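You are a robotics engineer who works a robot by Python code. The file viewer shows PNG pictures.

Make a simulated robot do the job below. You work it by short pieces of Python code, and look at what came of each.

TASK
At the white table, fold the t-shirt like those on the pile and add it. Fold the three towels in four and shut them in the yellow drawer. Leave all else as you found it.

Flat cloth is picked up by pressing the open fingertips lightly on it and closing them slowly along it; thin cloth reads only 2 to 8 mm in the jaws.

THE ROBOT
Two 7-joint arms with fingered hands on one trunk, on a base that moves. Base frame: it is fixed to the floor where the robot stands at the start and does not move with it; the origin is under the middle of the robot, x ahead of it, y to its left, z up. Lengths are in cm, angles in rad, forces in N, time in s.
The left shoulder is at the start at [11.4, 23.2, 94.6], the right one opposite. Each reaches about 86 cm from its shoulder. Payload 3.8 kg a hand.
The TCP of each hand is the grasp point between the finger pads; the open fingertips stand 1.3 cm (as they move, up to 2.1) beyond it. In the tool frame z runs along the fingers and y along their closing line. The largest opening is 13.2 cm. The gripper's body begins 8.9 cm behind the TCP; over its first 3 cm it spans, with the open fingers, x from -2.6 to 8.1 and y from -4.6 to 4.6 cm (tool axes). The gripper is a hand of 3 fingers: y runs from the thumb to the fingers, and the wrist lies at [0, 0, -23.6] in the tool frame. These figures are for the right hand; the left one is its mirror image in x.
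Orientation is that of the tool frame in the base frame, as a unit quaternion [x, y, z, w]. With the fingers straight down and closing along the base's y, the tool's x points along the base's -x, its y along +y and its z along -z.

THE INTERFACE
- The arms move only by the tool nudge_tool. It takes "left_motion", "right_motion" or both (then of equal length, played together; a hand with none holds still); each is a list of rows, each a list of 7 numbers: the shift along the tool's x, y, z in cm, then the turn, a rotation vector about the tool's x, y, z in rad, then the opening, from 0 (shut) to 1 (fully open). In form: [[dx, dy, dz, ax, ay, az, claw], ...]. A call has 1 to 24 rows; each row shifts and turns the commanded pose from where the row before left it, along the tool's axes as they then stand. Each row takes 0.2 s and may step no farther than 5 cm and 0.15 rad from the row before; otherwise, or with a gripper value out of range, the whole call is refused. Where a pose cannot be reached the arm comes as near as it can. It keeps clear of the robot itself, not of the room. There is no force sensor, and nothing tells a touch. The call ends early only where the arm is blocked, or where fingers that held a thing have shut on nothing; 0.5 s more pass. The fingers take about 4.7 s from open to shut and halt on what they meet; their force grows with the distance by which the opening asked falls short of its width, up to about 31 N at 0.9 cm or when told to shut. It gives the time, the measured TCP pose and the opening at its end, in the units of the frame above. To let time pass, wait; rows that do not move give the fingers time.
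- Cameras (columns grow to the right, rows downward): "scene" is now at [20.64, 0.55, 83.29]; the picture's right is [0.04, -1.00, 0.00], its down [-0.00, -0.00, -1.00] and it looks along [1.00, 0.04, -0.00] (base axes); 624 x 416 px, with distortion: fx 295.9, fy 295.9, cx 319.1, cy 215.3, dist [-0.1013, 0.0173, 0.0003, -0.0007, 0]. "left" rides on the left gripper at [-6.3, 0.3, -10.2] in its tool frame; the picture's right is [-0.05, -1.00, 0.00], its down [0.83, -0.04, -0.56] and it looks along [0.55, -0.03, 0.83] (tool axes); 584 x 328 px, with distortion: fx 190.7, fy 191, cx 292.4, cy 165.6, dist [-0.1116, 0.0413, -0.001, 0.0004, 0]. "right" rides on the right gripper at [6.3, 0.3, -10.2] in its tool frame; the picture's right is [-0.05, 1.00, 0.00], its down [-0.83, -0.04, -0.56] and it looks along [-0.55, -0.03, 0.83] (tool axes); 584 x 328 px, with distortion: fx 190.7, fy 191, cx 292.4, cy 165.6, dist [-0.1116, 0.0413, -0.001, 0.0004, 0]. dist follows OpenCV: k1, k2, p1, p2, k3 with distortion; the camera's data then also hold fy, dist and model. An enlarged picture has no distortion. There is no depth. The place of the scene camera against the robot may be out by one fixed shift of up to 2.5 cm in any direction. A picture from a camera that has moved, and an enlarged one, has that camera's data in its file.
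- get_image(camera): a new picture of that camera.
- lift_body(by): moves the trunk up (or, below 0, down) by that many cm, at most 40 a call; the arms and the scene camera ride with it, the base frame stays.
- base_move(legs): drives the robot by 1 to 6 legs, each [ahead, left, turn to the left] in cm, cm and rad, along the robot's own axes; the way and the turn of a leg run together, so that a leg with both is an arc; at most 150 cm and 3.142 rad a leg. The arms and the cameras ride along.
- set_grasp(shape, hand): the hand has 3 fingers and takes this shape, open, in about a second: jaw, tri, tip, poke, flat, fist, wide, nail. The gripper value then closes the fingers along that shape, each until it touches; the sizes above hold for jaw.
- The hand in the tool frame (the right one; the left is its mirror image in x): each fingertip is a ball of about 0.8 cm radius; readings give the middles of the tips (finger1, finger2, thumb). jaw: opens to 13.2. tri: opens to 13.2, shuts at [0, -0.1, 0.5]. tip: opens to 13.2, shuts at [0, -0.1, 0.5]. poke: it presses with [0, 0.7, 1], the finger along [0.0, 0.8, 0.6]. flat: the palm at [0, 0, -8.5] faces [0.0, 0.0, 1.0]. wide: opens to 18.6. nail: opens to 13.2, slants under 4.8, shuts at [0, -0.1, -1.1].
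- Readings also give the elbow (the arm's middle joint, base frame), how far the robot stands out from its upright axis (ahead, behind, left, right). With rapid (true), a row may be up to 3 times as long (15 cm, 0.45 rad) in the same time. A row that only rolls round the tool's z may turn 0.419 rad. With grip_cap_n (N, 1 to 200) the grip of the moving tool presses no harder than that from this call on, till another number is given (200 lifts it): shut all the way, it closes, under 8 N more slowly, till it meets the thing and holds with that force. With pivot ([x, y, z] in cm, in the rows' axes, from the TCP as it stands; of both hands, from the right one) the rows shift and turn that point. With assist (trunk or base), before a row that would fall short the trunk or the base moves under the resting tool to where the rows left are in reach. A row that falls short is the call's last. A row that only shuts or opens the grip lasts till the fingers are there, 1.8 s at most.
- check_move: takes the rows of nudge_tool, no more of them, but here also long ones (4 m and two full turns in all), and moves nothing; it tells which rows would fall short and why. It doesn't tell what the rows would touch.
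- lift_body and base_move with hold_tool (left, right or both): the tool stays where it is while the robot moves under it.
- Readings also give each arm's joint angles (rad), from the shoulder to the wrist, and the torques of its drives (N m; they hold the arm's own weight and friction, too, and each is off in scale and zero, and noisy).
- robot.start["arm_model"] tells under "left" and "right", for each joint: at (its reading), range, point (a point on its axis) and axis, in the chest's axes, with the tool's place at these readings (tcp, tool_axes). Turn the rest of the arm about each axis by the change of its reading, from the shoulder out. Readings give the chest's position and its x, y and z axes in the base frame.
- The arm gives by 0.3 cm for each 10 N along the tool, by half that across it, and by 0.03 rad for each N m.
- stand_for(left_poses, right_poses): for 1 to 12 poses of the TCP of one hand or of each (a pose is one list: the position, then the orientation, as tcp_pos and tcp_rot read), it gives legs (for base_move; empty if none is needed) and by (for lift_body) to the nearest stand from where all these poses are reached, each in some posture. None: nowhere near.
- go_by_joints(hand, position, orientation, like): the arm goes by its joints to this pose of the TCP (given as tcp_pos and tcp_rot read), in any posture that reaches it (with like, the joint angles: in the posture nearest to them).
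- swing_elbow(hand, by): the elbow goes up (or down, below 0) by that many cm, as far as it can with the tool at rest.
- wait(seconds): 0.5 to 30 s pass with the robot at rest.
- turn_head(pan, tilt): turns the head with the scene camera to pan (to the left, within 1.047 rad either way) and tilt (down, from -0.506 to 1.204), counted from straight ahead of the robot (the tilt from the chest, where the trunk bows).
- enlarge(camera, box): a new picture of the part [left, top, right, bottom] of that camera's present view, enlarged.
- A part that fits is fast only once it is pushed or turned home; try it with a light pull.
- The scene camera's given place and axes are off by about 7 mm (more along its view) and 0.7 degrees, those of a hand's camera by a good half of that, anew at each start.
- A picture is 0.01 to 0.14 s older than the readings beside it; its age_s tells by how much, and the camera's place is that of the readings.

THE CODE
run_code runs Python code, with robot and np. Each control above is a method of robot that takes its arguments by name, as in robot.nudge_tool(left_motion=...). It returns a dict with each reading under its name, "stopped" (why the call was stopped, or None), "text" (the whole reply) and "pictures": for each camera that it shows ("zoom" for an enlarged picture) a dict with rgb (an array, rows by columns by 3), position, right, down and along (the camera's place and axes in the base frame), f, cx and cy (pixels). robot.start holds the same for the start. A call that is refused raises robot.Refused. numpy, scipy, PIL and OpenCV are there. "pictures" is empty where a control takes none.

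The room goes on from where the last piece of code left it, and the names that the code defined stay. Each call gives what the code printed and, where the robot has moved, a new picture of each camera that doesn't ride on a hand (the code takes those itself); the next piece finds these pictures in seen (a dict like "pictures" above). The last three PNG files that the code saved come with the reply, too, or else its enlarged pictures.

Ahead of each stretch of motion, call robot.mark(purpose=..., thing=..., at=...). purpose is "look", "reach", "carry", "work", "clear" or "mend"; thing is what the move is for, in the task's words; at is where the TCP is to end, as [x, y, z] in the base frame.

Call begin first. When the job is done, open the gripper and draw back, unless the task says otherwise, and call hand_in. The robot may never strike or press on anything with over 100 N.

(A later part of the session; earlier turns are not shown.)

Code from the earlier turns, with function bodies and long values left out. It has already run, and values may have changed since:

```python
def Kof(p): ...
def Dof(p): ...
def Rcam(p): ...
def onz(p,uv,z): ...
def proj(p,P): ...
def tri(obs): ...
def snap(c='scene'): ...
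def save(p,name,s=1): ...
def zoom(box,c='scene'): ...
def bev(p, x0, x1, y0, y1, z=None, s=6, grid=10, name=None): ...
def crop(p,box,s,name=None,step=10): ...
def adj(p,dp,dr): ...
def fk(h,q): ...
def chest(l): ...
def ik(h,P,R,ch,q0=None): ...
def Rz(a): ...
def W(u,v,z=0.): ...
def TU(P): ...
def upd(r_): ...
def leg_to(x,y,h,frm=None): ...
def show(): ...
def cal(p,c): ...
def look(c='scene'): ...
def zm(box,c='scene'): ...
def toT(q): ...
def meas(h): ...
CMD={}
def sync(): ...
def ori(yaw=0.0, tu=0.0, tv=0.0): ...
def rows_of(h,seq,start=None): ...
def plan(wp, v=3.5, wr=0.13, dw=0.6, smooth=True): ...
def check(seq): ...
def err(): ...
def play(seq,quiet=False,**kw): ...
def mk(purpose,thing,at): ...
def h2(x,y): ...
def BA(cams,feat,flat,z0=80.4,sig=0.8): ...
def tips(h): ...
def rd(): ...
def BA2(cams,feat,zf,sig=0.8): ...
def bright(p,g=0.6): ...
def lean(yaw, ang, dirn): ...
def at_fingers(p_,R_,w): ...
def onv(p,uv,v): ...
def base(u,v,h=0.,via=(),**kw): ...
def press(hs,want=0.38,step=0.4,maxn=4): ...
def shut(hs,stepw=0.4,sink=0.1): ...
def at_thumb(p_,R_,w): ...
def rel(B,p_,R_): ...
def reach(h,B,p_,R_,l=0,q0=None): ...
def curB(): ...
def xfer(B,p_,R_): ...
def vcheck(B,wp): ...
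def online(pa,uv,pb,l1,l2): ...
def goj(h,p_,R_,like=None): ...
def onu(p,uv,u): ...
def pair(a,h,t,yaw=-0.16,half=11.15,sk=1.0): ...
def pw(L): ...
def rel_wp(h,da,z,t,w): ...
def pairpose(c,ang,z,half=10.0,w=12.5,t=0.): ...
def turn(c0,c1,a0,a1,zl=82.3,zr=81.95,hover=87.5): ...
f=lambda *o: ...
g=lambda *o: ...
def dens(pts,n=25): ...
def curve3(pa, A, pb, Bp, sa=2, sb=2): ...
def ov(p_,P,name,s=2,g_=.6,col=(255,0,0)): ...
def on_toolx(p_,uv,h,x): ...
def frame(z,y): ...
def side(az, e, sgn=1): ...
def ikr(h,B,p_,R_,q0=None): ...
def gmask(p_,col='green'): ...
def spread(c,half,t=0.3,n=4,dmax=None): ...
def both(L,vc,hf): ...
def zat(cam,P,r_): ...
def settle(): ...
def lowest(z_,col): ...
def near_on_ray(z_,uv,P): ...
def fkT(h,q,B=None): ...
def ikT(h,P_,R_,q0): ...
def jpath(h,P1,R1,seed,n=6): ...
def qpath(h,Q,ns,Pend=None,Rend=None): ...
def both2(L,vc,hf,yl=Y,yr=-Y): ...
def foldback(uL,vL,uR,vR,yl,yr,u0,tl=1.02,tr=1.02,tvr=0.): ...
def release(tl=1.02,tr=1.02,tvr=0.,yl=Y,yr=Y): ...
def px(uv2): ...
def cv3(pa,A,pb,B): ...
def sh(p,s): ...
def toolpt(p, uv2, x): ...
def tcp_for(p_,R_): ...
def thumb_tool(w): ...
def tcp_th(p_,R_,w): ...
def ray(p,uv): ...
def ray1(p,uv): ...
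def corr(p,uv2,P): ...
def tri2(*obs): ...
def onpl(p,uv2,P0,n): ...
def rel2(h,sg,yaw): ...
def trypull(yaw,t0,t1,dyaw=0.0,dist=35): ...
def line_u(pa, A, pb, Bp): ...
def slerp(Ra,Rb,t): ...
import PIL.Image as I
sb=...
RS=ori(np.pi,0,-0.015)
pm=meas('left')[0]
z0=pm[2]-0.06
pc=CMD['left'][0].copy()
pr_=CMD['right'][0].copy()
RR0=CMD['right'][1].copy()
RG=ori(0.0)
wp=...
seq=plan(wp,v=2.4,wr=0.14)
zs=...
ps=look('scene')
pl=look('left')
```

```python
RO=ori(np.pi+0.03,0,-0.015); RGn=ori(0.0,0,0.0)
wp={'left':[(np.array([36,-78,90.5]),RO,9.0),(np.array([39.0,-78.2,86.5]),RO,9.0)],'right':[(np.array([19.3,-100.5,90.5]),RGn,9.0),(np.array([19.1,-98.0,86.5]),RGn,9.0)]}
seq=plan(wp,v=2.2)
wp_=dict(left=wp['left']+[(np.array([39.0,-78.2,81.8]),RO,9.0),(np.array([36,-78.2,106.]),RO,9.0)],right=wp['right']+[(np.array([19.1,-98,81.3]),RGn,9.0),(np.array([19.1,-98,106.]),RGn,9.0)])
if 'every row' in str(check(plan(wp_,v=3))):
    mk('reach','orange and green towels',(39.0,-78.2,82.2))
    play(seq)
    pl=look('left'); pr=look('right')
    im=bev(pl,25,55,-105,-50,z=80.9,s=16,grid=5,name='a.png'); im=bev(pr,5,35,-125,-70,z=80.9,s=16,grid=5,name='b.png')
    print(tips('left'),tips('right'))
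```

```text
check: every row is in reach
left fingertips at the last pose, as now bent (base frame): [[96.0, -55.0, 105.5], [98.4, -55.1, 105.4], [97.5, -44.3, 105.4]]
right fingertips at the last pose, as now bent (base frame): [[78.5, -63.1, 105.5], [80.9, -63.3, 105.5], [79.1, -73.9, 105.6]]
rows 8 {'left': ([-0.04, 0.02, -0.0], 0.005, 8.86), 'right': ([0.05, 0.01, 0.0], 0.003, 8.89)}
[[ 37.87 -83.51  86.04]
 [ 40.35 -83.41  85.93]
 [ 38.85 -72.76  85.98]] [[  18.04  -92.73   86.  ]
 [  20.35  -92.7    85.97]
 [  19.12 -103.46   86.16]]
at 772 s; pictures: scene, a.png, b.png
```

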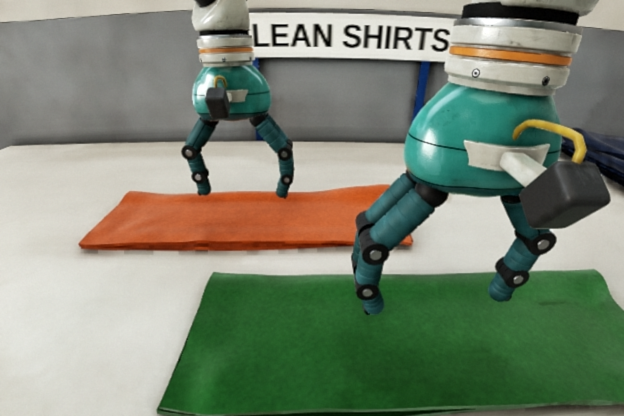

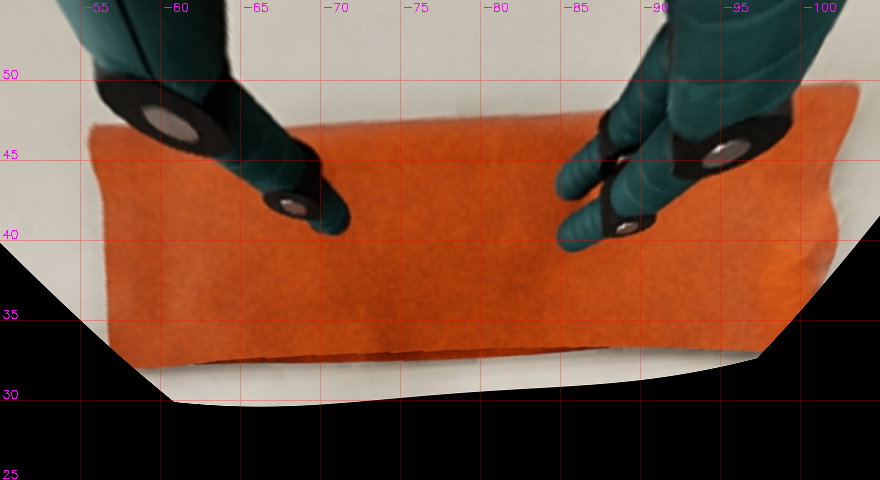

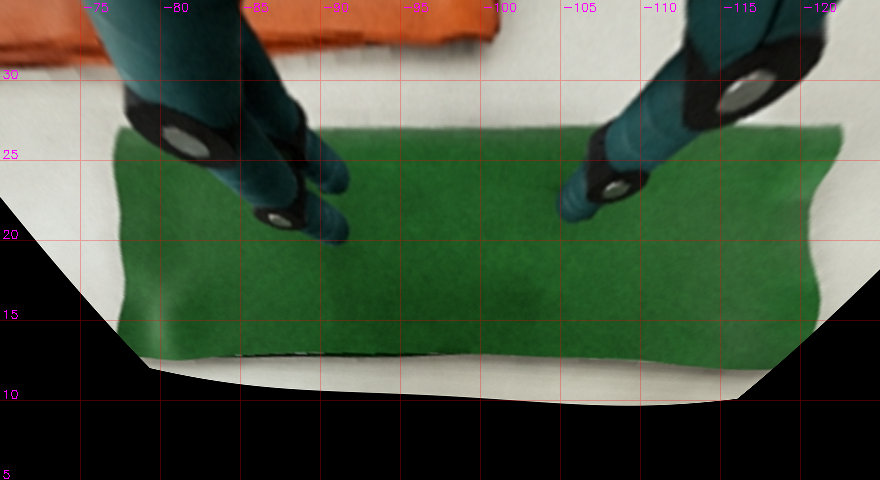

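```python
sync()
play(plan({'left':[(np.array([39.2,-78.1,82.5]),RO,9.0)],'right':[(np.array([19.1,-98.9,82.0]),ori(0.0,0,-0.012),9.0)]},v=1.4))
press(['left','right'],want=0.38,step=0.3,maxn=5)
print(tips('left'),tips('right'),CMD['left'][0],CMD['right'][0],meas('left')[0],meas('right')[0])
```

```text
rows 4 {'left': ([0.03, -0.06, 0.06], 0.008, 8.85), 'right': ([-0.09, -0.02, 0.06], 0.007, 8.93)}
 dz {'left': 0.06, 'right': 0.06} z {'left': 82.56, 'right': 82.06}
 dz {'left': 0.2, 'right': 0.14} z {'left': 82.4, 'right': 81.84}
 dz {'left': 0.36, 'right': 0.29} z {'left': 82.38, 'right': 81.75}
[[ 38.15 -83.47  81.95]
 [ 40.52 -83.42  81.93]
 [ 39.06 -72.7   81.86]] [[  17.93  -93.61   81.25]
 [  20.24  -93.58   81.22]
 [  19.03 -104.37   81.47]] [ 39.2  -78.1   82.02] [ 19.1  -98.9   81.46] [ 39.23 -78.14  82.38] [ 19.03 -98.87  81.75]
at 774 s; pictures: scene
```

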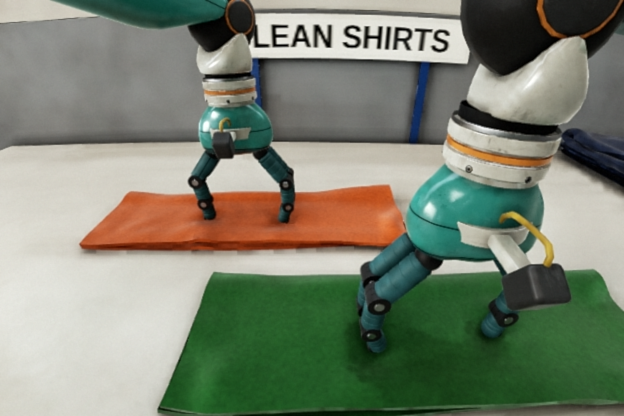

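```python
pl0=CMD['left'][0].copy(); pr0=CMD['right'][0].copy()+[0,0,-0.06]; RG2=ori(0.0,0,0.014)
mk('work','orange and green towels',tuple(pl0))
play({'left':[(pl0,RO,9.0)],'right':[(pr0,RG2,9.0)]},quiet=True)
print(tips('right'))
ws=list(np.arange(8.6,2.3,-0.4))
play({'left':[(pl0+[0,0,-0.06*min(1,(i+1)/3)],RO,float(w_)) for i,w_ in enumerate(ws)],'right':[(pr0+[0,0,-0.06*min(1,(i+1)/3)],RG2,float(w_)) for i,w_ in enumerate(ws)]})
upd(robot.turn_head(pan=0.0,tilt=0.7))
zo=zat('scene',(35,-78.1,82),60); zg=zat('scene',(15,-98.9,82),130); pl=look('left'); pr=look('right')
sb(zo,'a.png',0.8); sb(zg,'b.png',0.7)
im=np.vstack([pl['rgb'],pr['rgb']]); I.fromarray(im).resize((im.shape[1]*2,im.shape[0]*2),I.BICUBIC).save('c.png')
```

```text
[[  17.87  -93.58   81.25]
 [  20.24  -93.63   81.31]
 [  19.03 -104.34   81.26]]
rows 16 {'left': ([0.11, -0.07, 0.36], 0.013, 2.38), 'right': ([-0.07, 0.06, 0.32], 0.005, 2.42)}
at 788 s; pictures: scene, a.png, b.png, c.png
```

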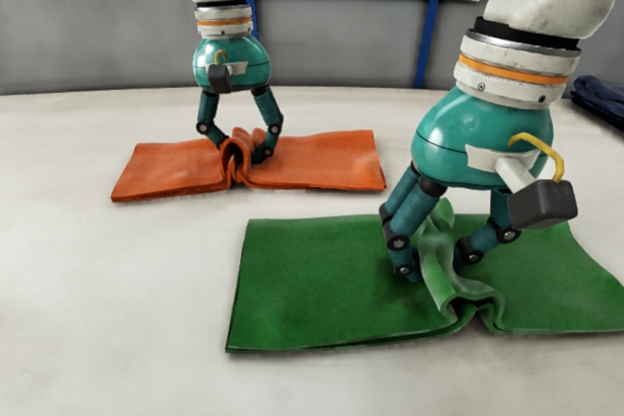

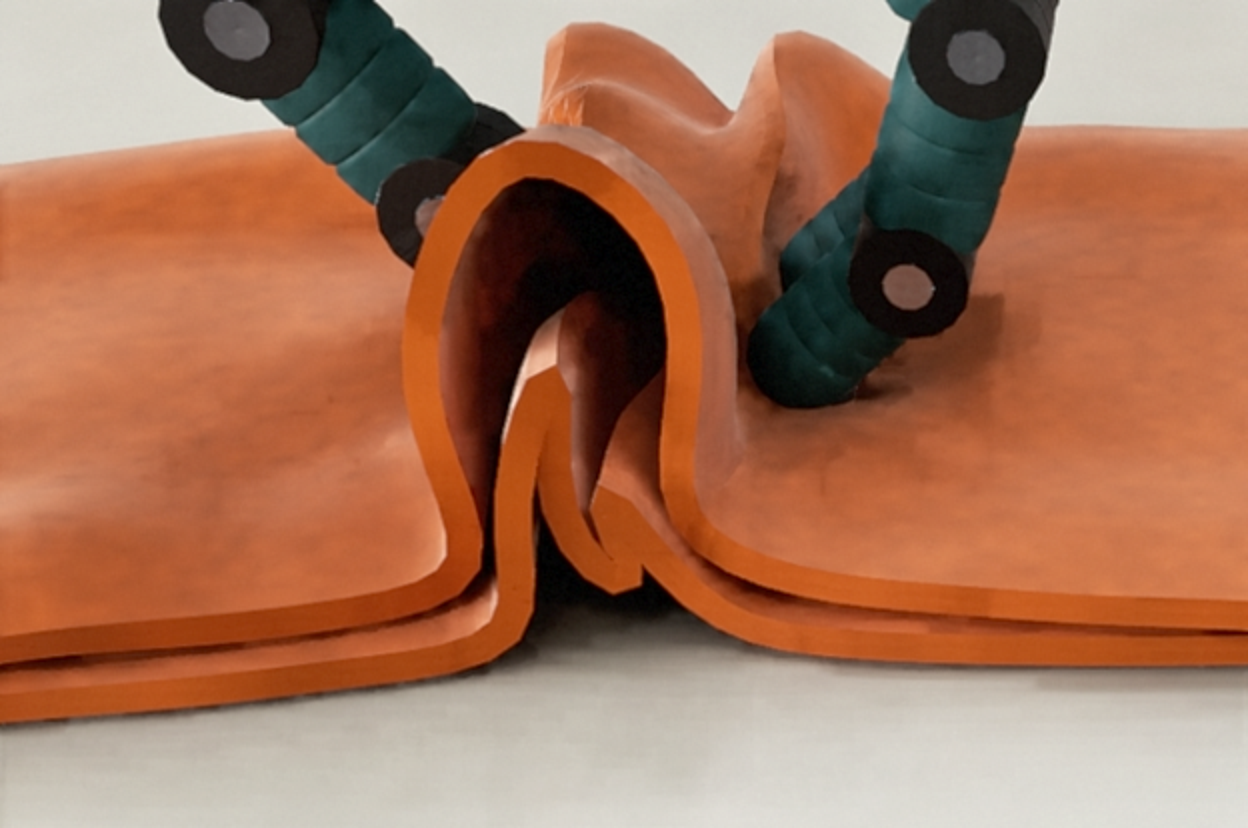

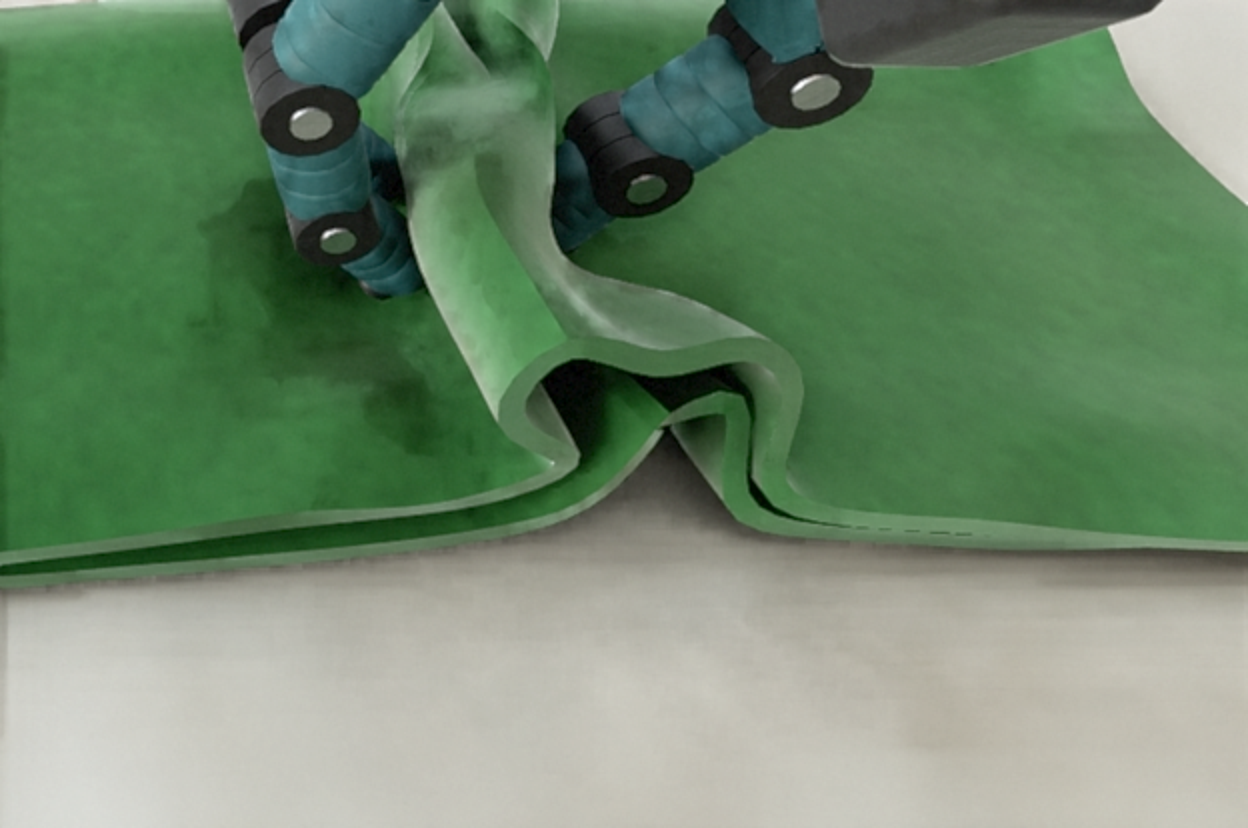

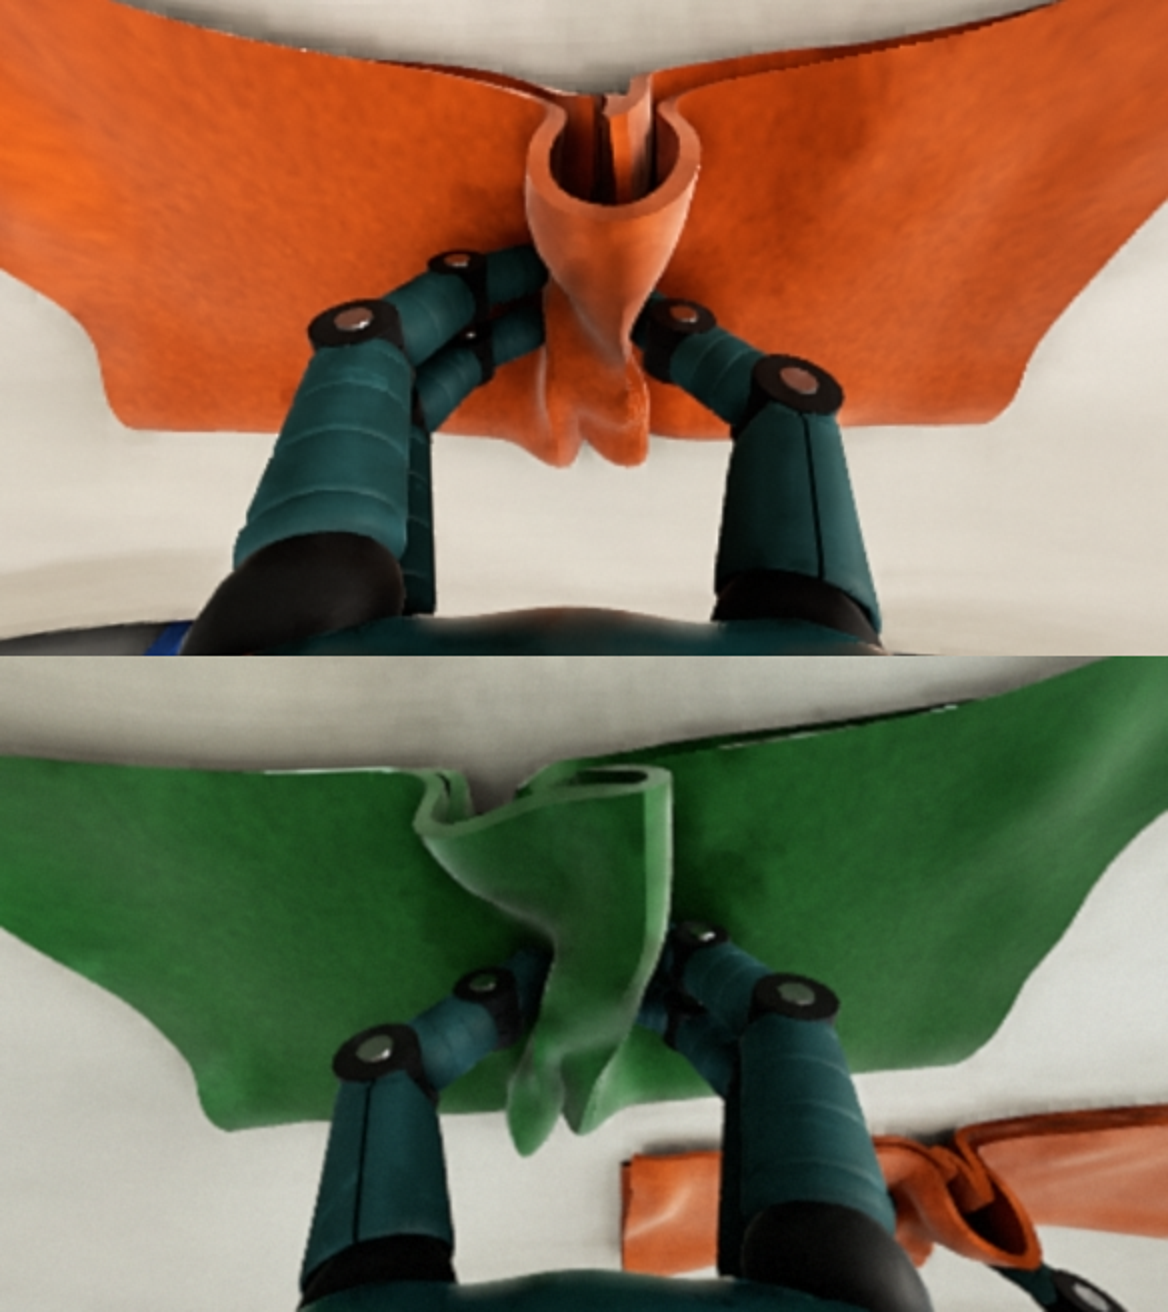

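```python
pl0=CMD['left'][0].copy(); pr0=CMD['right'][0].copy()
play({'left':[(pl0,RO,w_) for w_ in (1.8,0.9,0.0,0.0)],'right':[(pr0,RG2,w_) for w_ in (1.8,0.9,0.0,0.0)]})
mk('work','orange and green towels',(33,-76,106))
play(plan({'left':[(pl0+[0,0,2.5],RO,0.0),(pl0+[-0.5,0,16],RO,0.0),(np.array([35,-77,106.]),ori(np.pi),0.0)],'right':[(pr0+[0,0,2.5],RG2,0.0),(pr0+[0,0,16],RG2,0.0),(np.array([21,-100,106.]),ori(0.0),0.0)]},v=1.6))
upd(robot.turn_head(pan=0.0,tilt=0.35))
ps=look('scene'); pl=look('left'); pr=look('right')
sb(ps,'a.png',0.7)
im=np.vstack([pl['rgb'],pr['rgb']]); I.fromarray(im).resize((im.shape[1]*2,im.shape[0]*2),I.BICUBIC).save('c.png')
```

```text
rows 4 {'left': ([0.14, -0.04, 0.29], 0.011, 1.74), 'right': ([-0.04, 0.08, 0.3], 0.005, 1.78)}
rows 16 {'left': ([-0.09, 0.09, -0.02], 0.009, 1.59), 'right': ([0.04, -0.11, -0.04], 0.008, 1.63)}
at 795 s; pictures: scene, a.png, c.png
```

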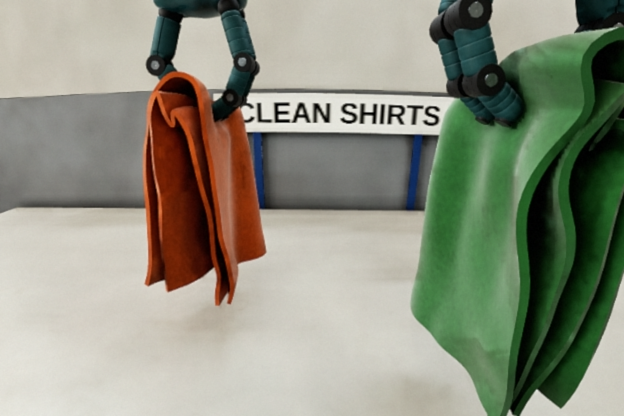

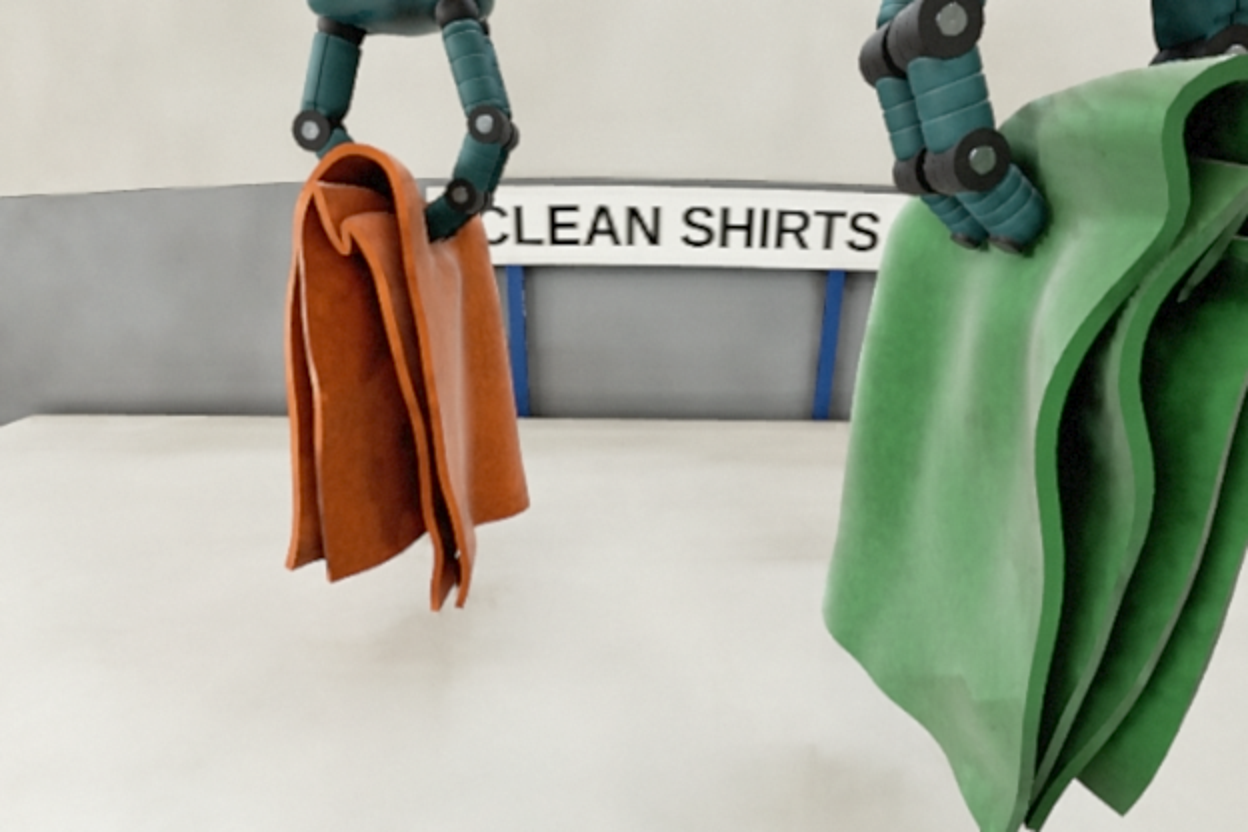

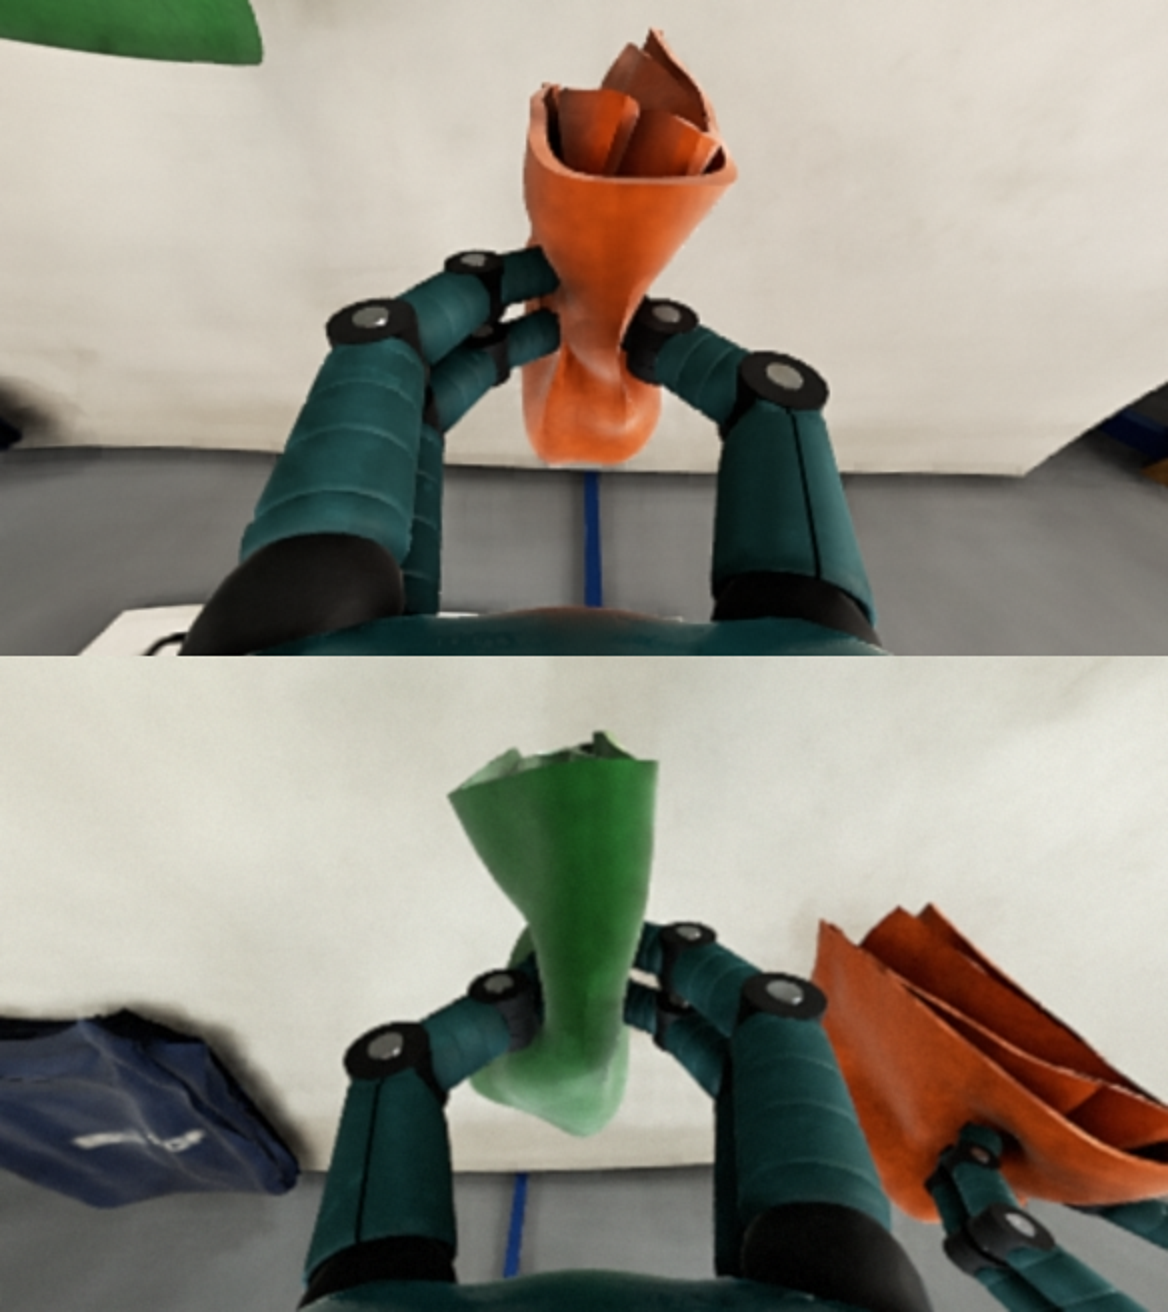

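```python
LO=[((-9.7,-57,100),0,0.0),((-9.7,-60,92),0,0.0),((-9.7,-59.7,88),0,0.0),((-9.7,-56.5,86),0,-0.1),((-9.6,-50,84.3),0,-0.3),((-9.4,-43,80.3),0,-0.55),((-9.2,-38,76.3),0.03,-0.68)]
LO2=[((-7.5,-34,73.3),0.1,-0.72),((-5.8,-30.5,70.8),0.12,-0.72),((-5.8,-24,71.5),0.12,-0.55),((-9,-23,88),0,-0.1)]
wpO={'left':[(np.array(p_,float),ori(np.pi,tu,tv),0.0) for p_,tu,tv in LO+LO2]}
wpO['right']=[(np.array([-24,-88,106.]),ori(0.0),0.0)]*len(wpO['left'])
for Bv in ((-57,-48,0.0),):
    print(Bv); vcheck(Bv,wpO)
LG=[((-21.5,-8,102),0.0),((-21.5,-2,95),0.0),((-21.5,-2,89),0.0),((-21.5,-5.5,86.5),0.1),((-21.5,-12,85),0.3),((-21.5,-19,81.5),0.55),((-21.5,-25,77.5),0.68),((-21.5,-33,73.5),0.72),((-21.5,-39,74.5),0.55),((-21.5,-40,88),0.1)]
wpG={'right':[(np.array(p_,float),ori(0.0,0,tv),0.0) for p_,tv in LG]}
wpG['left']=[(np.array([-25,22,100.]),ori(np.pi),5.0)]*len(LG)
for Bv in ((-60,-24,0.0),(-60,-16,0.0)):
    print(Bv); vcheck(Bv,wpG)
```

```text
(-57, -48, 0.0)
check: every row is in reach
left fingertips at the last pose, as now bent (base frame): [[90.4, -35.2, 87.6], [92.8, -35.3, 87.7], [91.8, -32.9, 87.6]]
right fingertips at the last pose, as now bent (base frame): [[71.8, -97.0, 105.5], [74.2, -97.1, 105.5], [72.8, -99.5, 105.7]]
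(-60, -24, 0.0)
check: every row is in reach
left fingertips at the last pose, as now bent (base frame): [[78.6, -13.5, 99.4], [81.0, -13.6, 99.5], [80.0, -11.1, 99.6]]
right fingertips at the last pose, as now bent (base frame): [[78.6, -73.2, 87.7], [81.0, -73.4, 87.7], [79.7, -75.8, 87.6]]
(-60, -16, 0.0)
check: every row is in reach
left fingertips at the last pose, as now bent (base frame): [[78.2, -21.4, 99.4], [80.6, -21.6, 99.5], [79.5, -19.1, 99.6]]
right fingertips at the last pose, as now bent (base frame): [[78.2, -81.2, 87.7], [80.6, -81.4, 87.6], [79.2, -83.8, 87.6]]
at 796 s; pictures: scene
```

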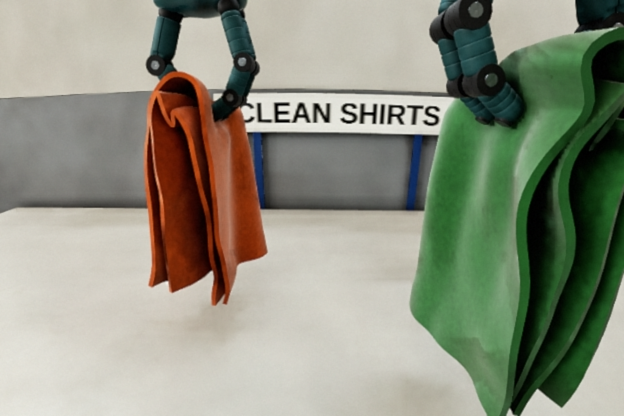

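```python
mk('carry','orange towel',(-5.8,-30.5,70.8))
base(-58,-55,0.0,via=[(-54,-83,0.0)])
upd(robot.turn_head(pan=0.15,tilt=0.7))
sync(); show()
wp={'left':[(np.array([-9.7,-52,103.]),ori(np.pi),0.0),(np.array([-9.9,-59.5,99.]),ori(np.pi),0.0)],'right':[(np.array([-22,-82,106.]),ori(0.0),0.0),(np.array([-24,-88,106.]),ori(0.0),0.0)]}
seq=plan(wp,v=2.2)
if 'every row' in str(check(seq)):
    play(seq)
    ps=look('scene'); pl=look('left'); pr=look('right')
    sb(ps,'a.png',0.8); sb(pl,'b.png',0.8); sb(pr,'c.png',0.8)
```

```text
base [-58.2  -55.34] -0.004
left T [ -4.46 -44.12 105.88] rot [1.0, -0.029, 0.002, 0.002] w 1.59 q [1.861, 0.782, -1.452, 1.285, 1.854, -1.566, -0.684]
right T [-18.43 -67.23 105.96] rot [0.032, 0.999, 0.002, -0.003] w 1.63 q [1.758, 1.007, -1.25, 1.93, 1.838, -1.602, -0.257]
base [4.79, -21.27, -0.064] [-58.2  -55.36   0.  ] trunk [-48.1, 0.1] clock 802.2
check: every row is in reach
left fingertips at the last pose, as now bent (base frame): [[51.5, -29.3, 98.7], [53.9, -29.5, 98.7], [52.8, -27.0, 98.8]]
right fingertips at the last pose, as now bent (base frame): [[35.8, -54.6, 105.6], [38.2, -54.7, 105.6], [36.8, -57.2, 105.8]]
rows 11 {'left': ([0.04, 0.01, 0.01], 0.006, 1.59), 'right': ([-0.03, 0.02, 0.0], 0.008, 1.63)}
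at 807 s; pictures: scene, a.png, b.png, c.png
```

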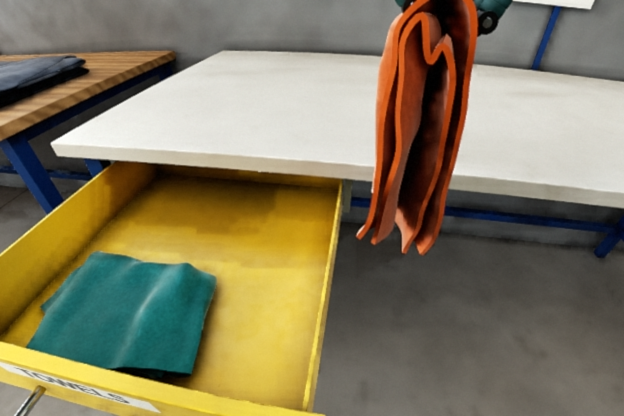

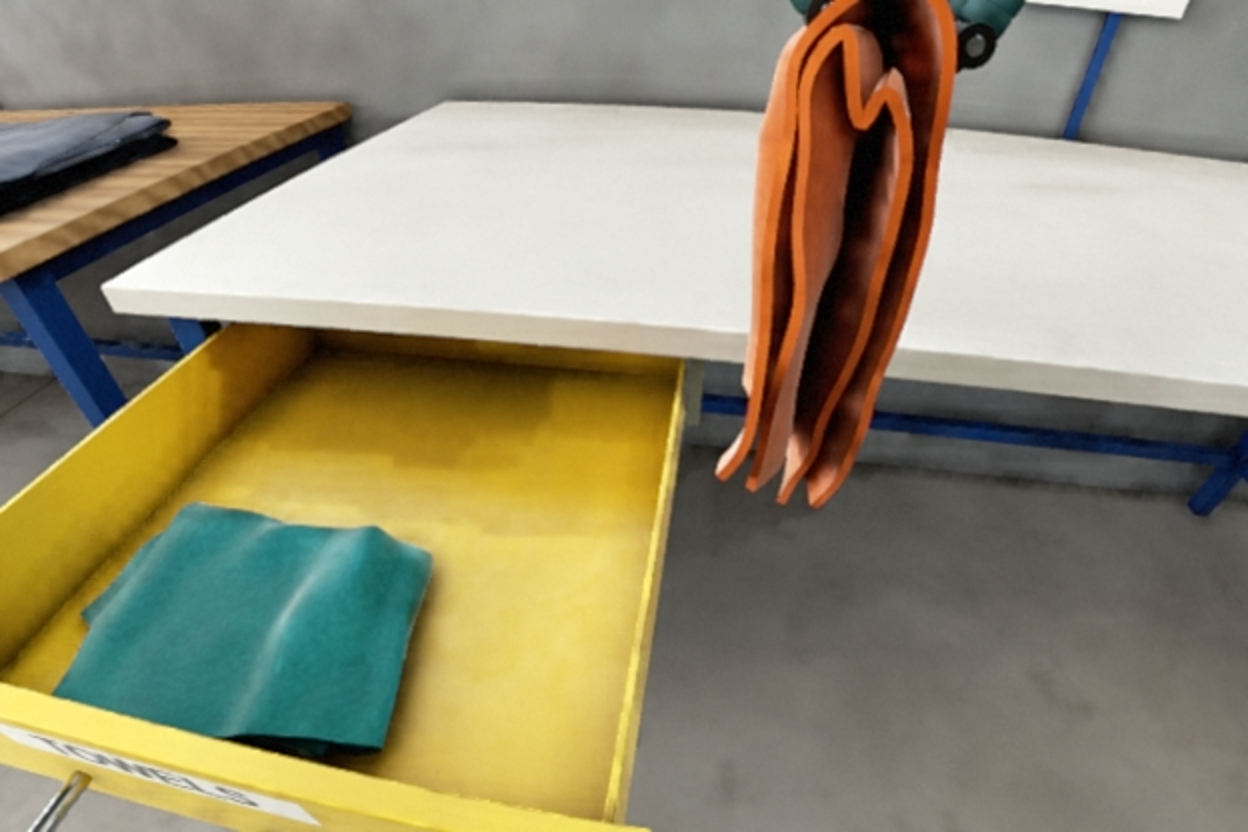

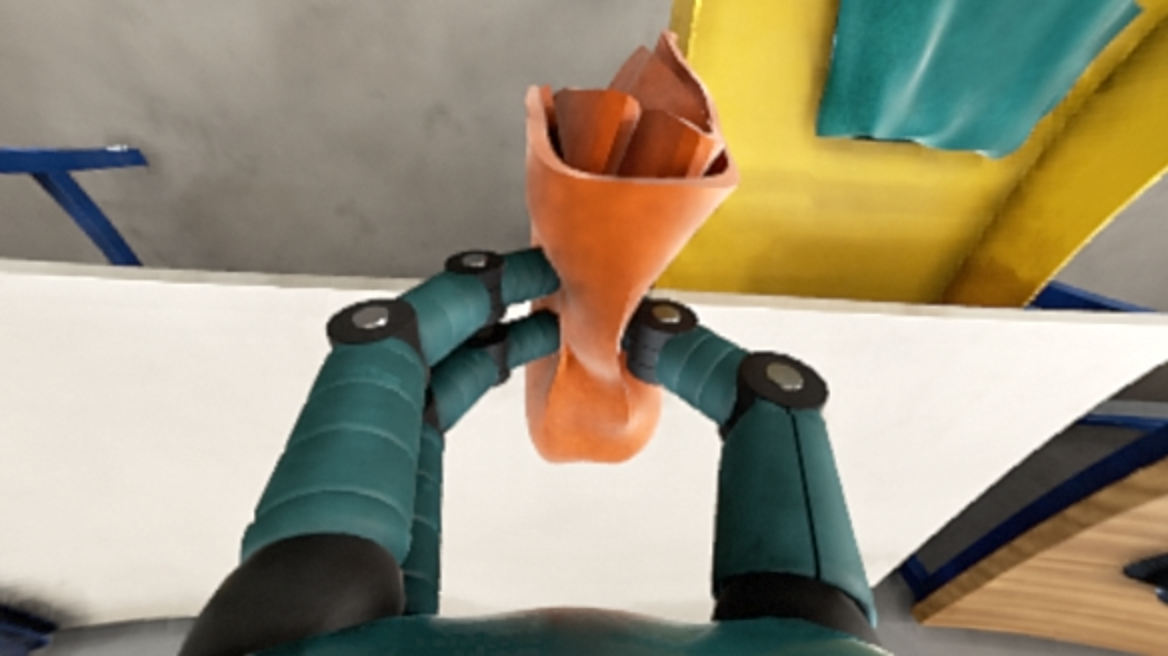

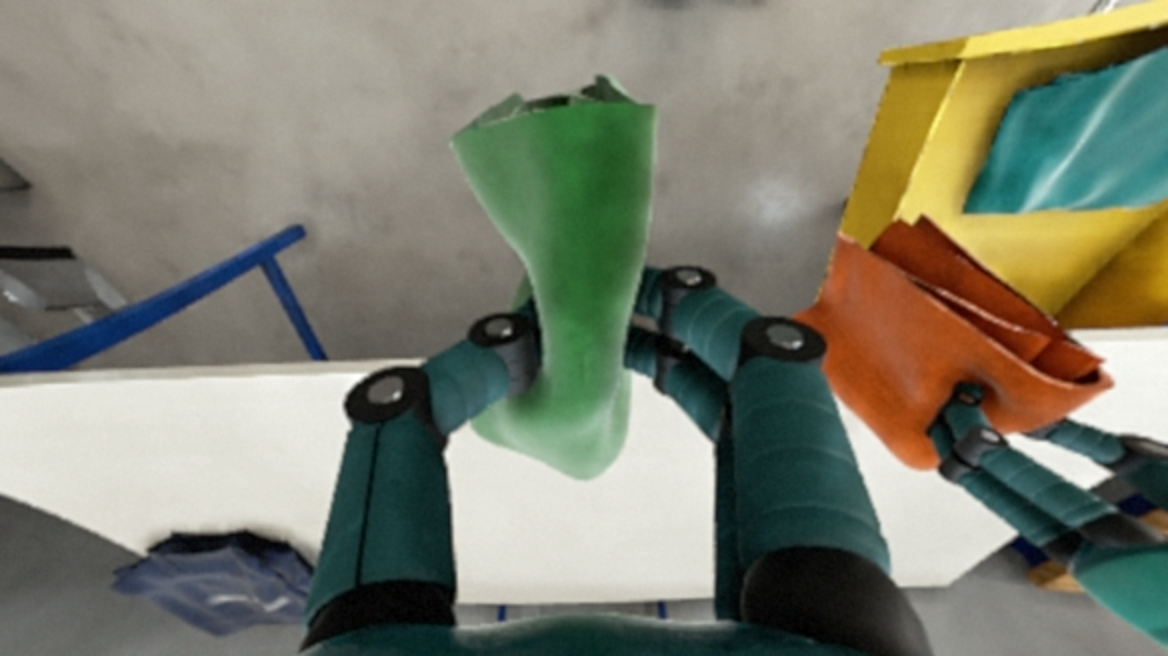

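```python
print('L outer',tri2((ps,(718,475)),(pl,(668,32)),(pr,(925,215))))
print('R outer',tri2((ps,(815,505)),(pr,(840,233))))
print('rear',[np.round(onv(pr,px((797,315)),vv)[0],1) for vv in (-60,-62,-64)])
print('wall',np.round(onz(ps,[px((684,362)),px((655,560)),px((615,820))],75.5),1),'slab',np.round(onz(ps,[px((740,335)),px((900,350))],80),1), np.round(onz(pl,[px((400,290)),px((750,307))],80),1))
```

```text
L outer (array([-18.49, -55.  ,  82.38]), [0.99, 0.37, 0.74])
R outer (array([-15.02, -60.19,  77.8 ]), [0.63, 0.63])
rear [array([ -2.2, -60. ,  73.2]), array([ -4.2, -62. ,  76.3]), array([ -6.3, -64. ,  79.4])]
wall [[  2.1 -51.5  75.5]
 [-17.4 -51.6  75.5]
 [-30.4 -51.7  75.5]] slab [[ -0.6 -55.5  80. ]
 [ -0.6 -66.7  80. ]] [[  0.3 -75.5  80. ]
 [  0.4 -44.2  80. ]]
at 807 s; pictures: none, as the robot has not moved
```

```python
LO=[((-9.0,-60,93),0,0.0),((-8.8,-59.7,89),0,0.0),((-8.8,-56.5,86.6),0,-0.1),((-8.8,-50,84.6),0,-0.3),((-8.8,-43,80.6),0,-0.55),((-8.8,-37.5,76.5),0.03,-0.68)]
wp={'left':[(np.array(p_,float),ori(np.pi,tu,tv),0.0) for p_,tu,tv in LO]}
seq=plan(wp,v=1.9,wr=0.08)
if 'every row' in str(check(seq)):
    play(seq)
    zs=zat('scene',(-9,-43,73),150); pl=look('left'); zr=zat('right',(-9,-43,73),70)
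    sb(zs,'a.png',0.8); sb(pl,'b.png',0.8); sb(zr,'c.png',0.8)
```

```text
check: every row is in reach
left fingertips at the last pose, as now bent (base frame): [[54.0, -7.4, 76.9], [56.3, -7.5, 77.0], [55.3, -5.5, 75.5]]
rows 19 {'left': ([0.04, -0.0, -0.07], 0.005, 1.33), 'right': ([-0.01, 0.01, 0.0], 0.004, 1.63)}
at 815 s; pictures: scene, a.png, b.png, c.png
```

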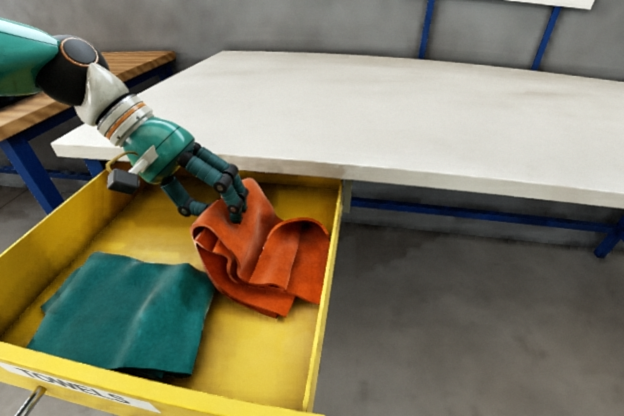

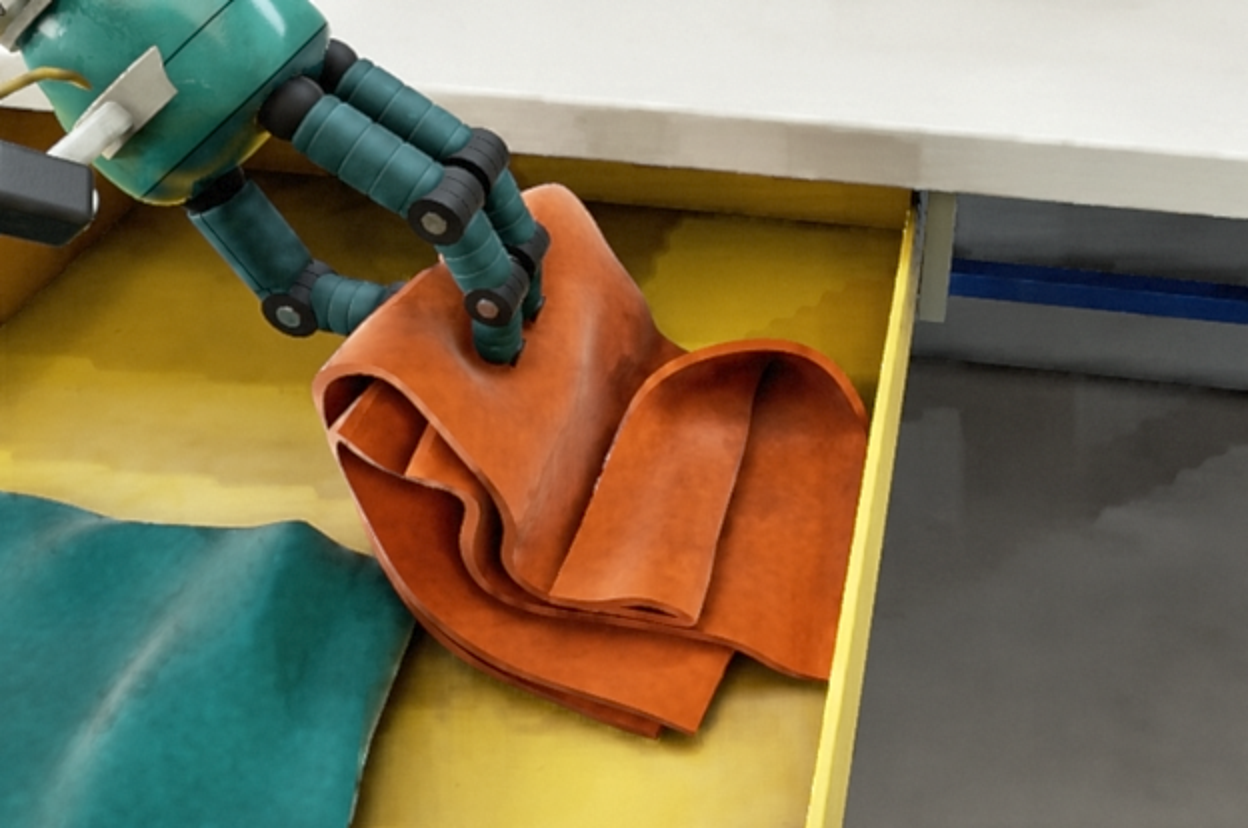

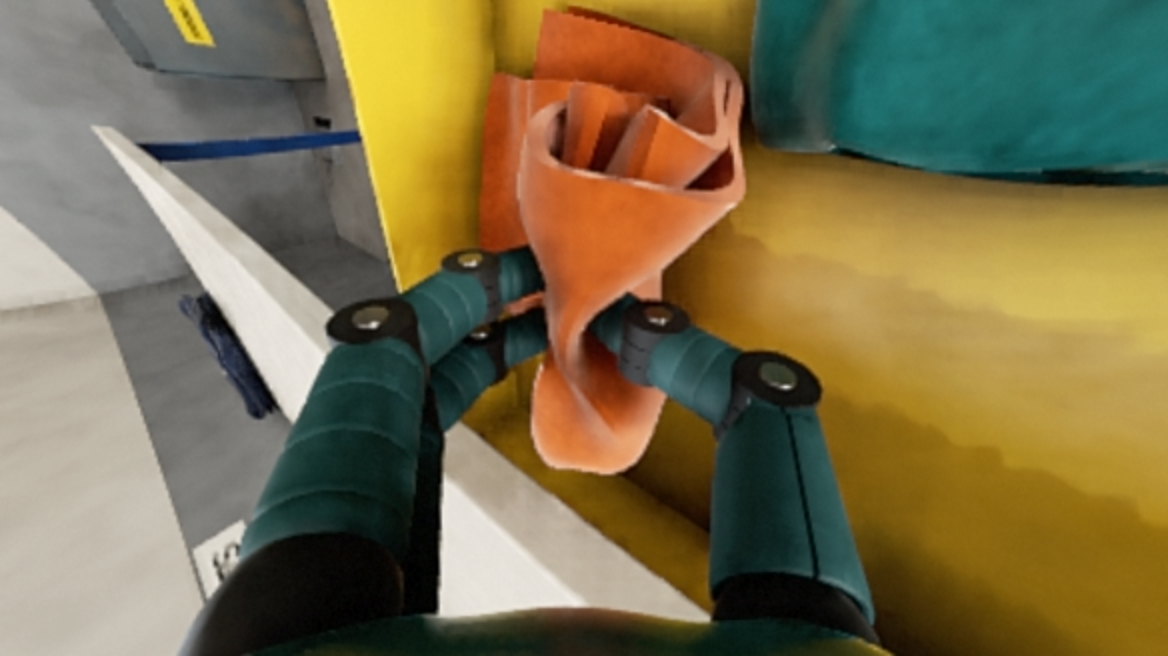

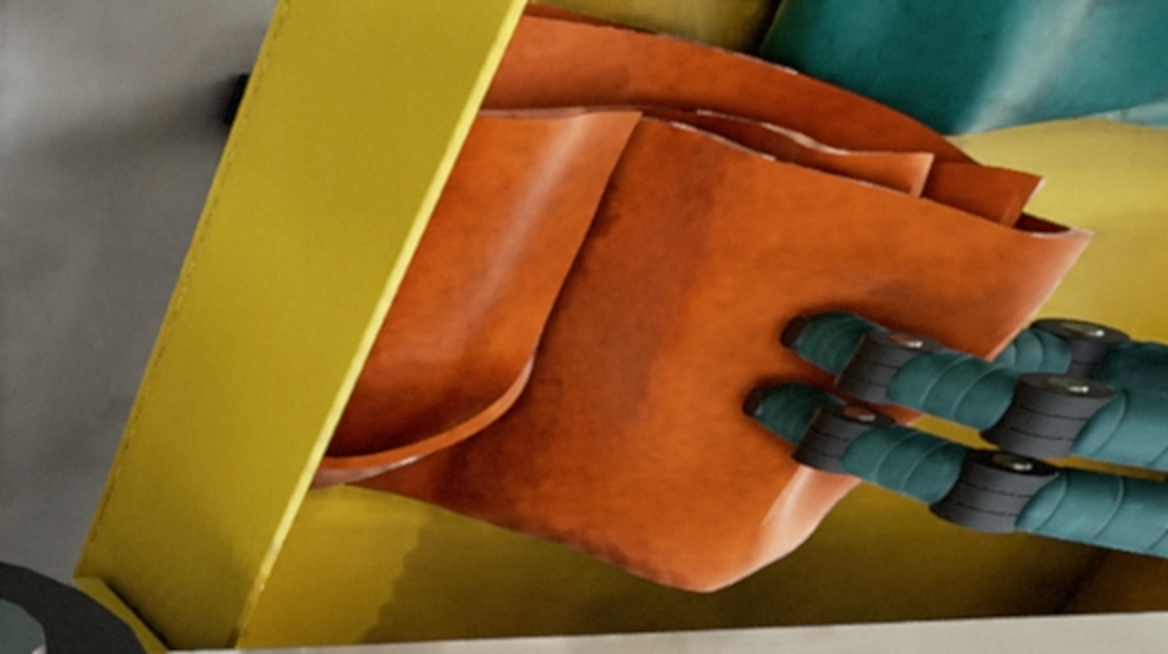

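```python
L=[((-8.8,-37.5,80),0,-0.45),((-8.8,-38.5,84.8),0,-0.25)]
seq=plan({'left':[(np.array(p_,float),ori(np.pi,tu,tv),0.0) for p_,tu,tv in L]},v=1.5,wr=0.08)
mk('mend','orange towel',(-8.8,-38.5,84.8))
play(seq)
zs=zat('scene',(-9,-43,75),150); pl=look('left')
sb(zs,'a.png',0.8); sb(pl,'b.png',0.8)
```

```text
rows 7 {'left': ([0.0, 0.0, 0.02], 0.006, 1.19), 'right': ([0.0, 0.02, -0.01], 0.004, 1.63)}
at 818 s; pictures: scene, a.png, b.png
```

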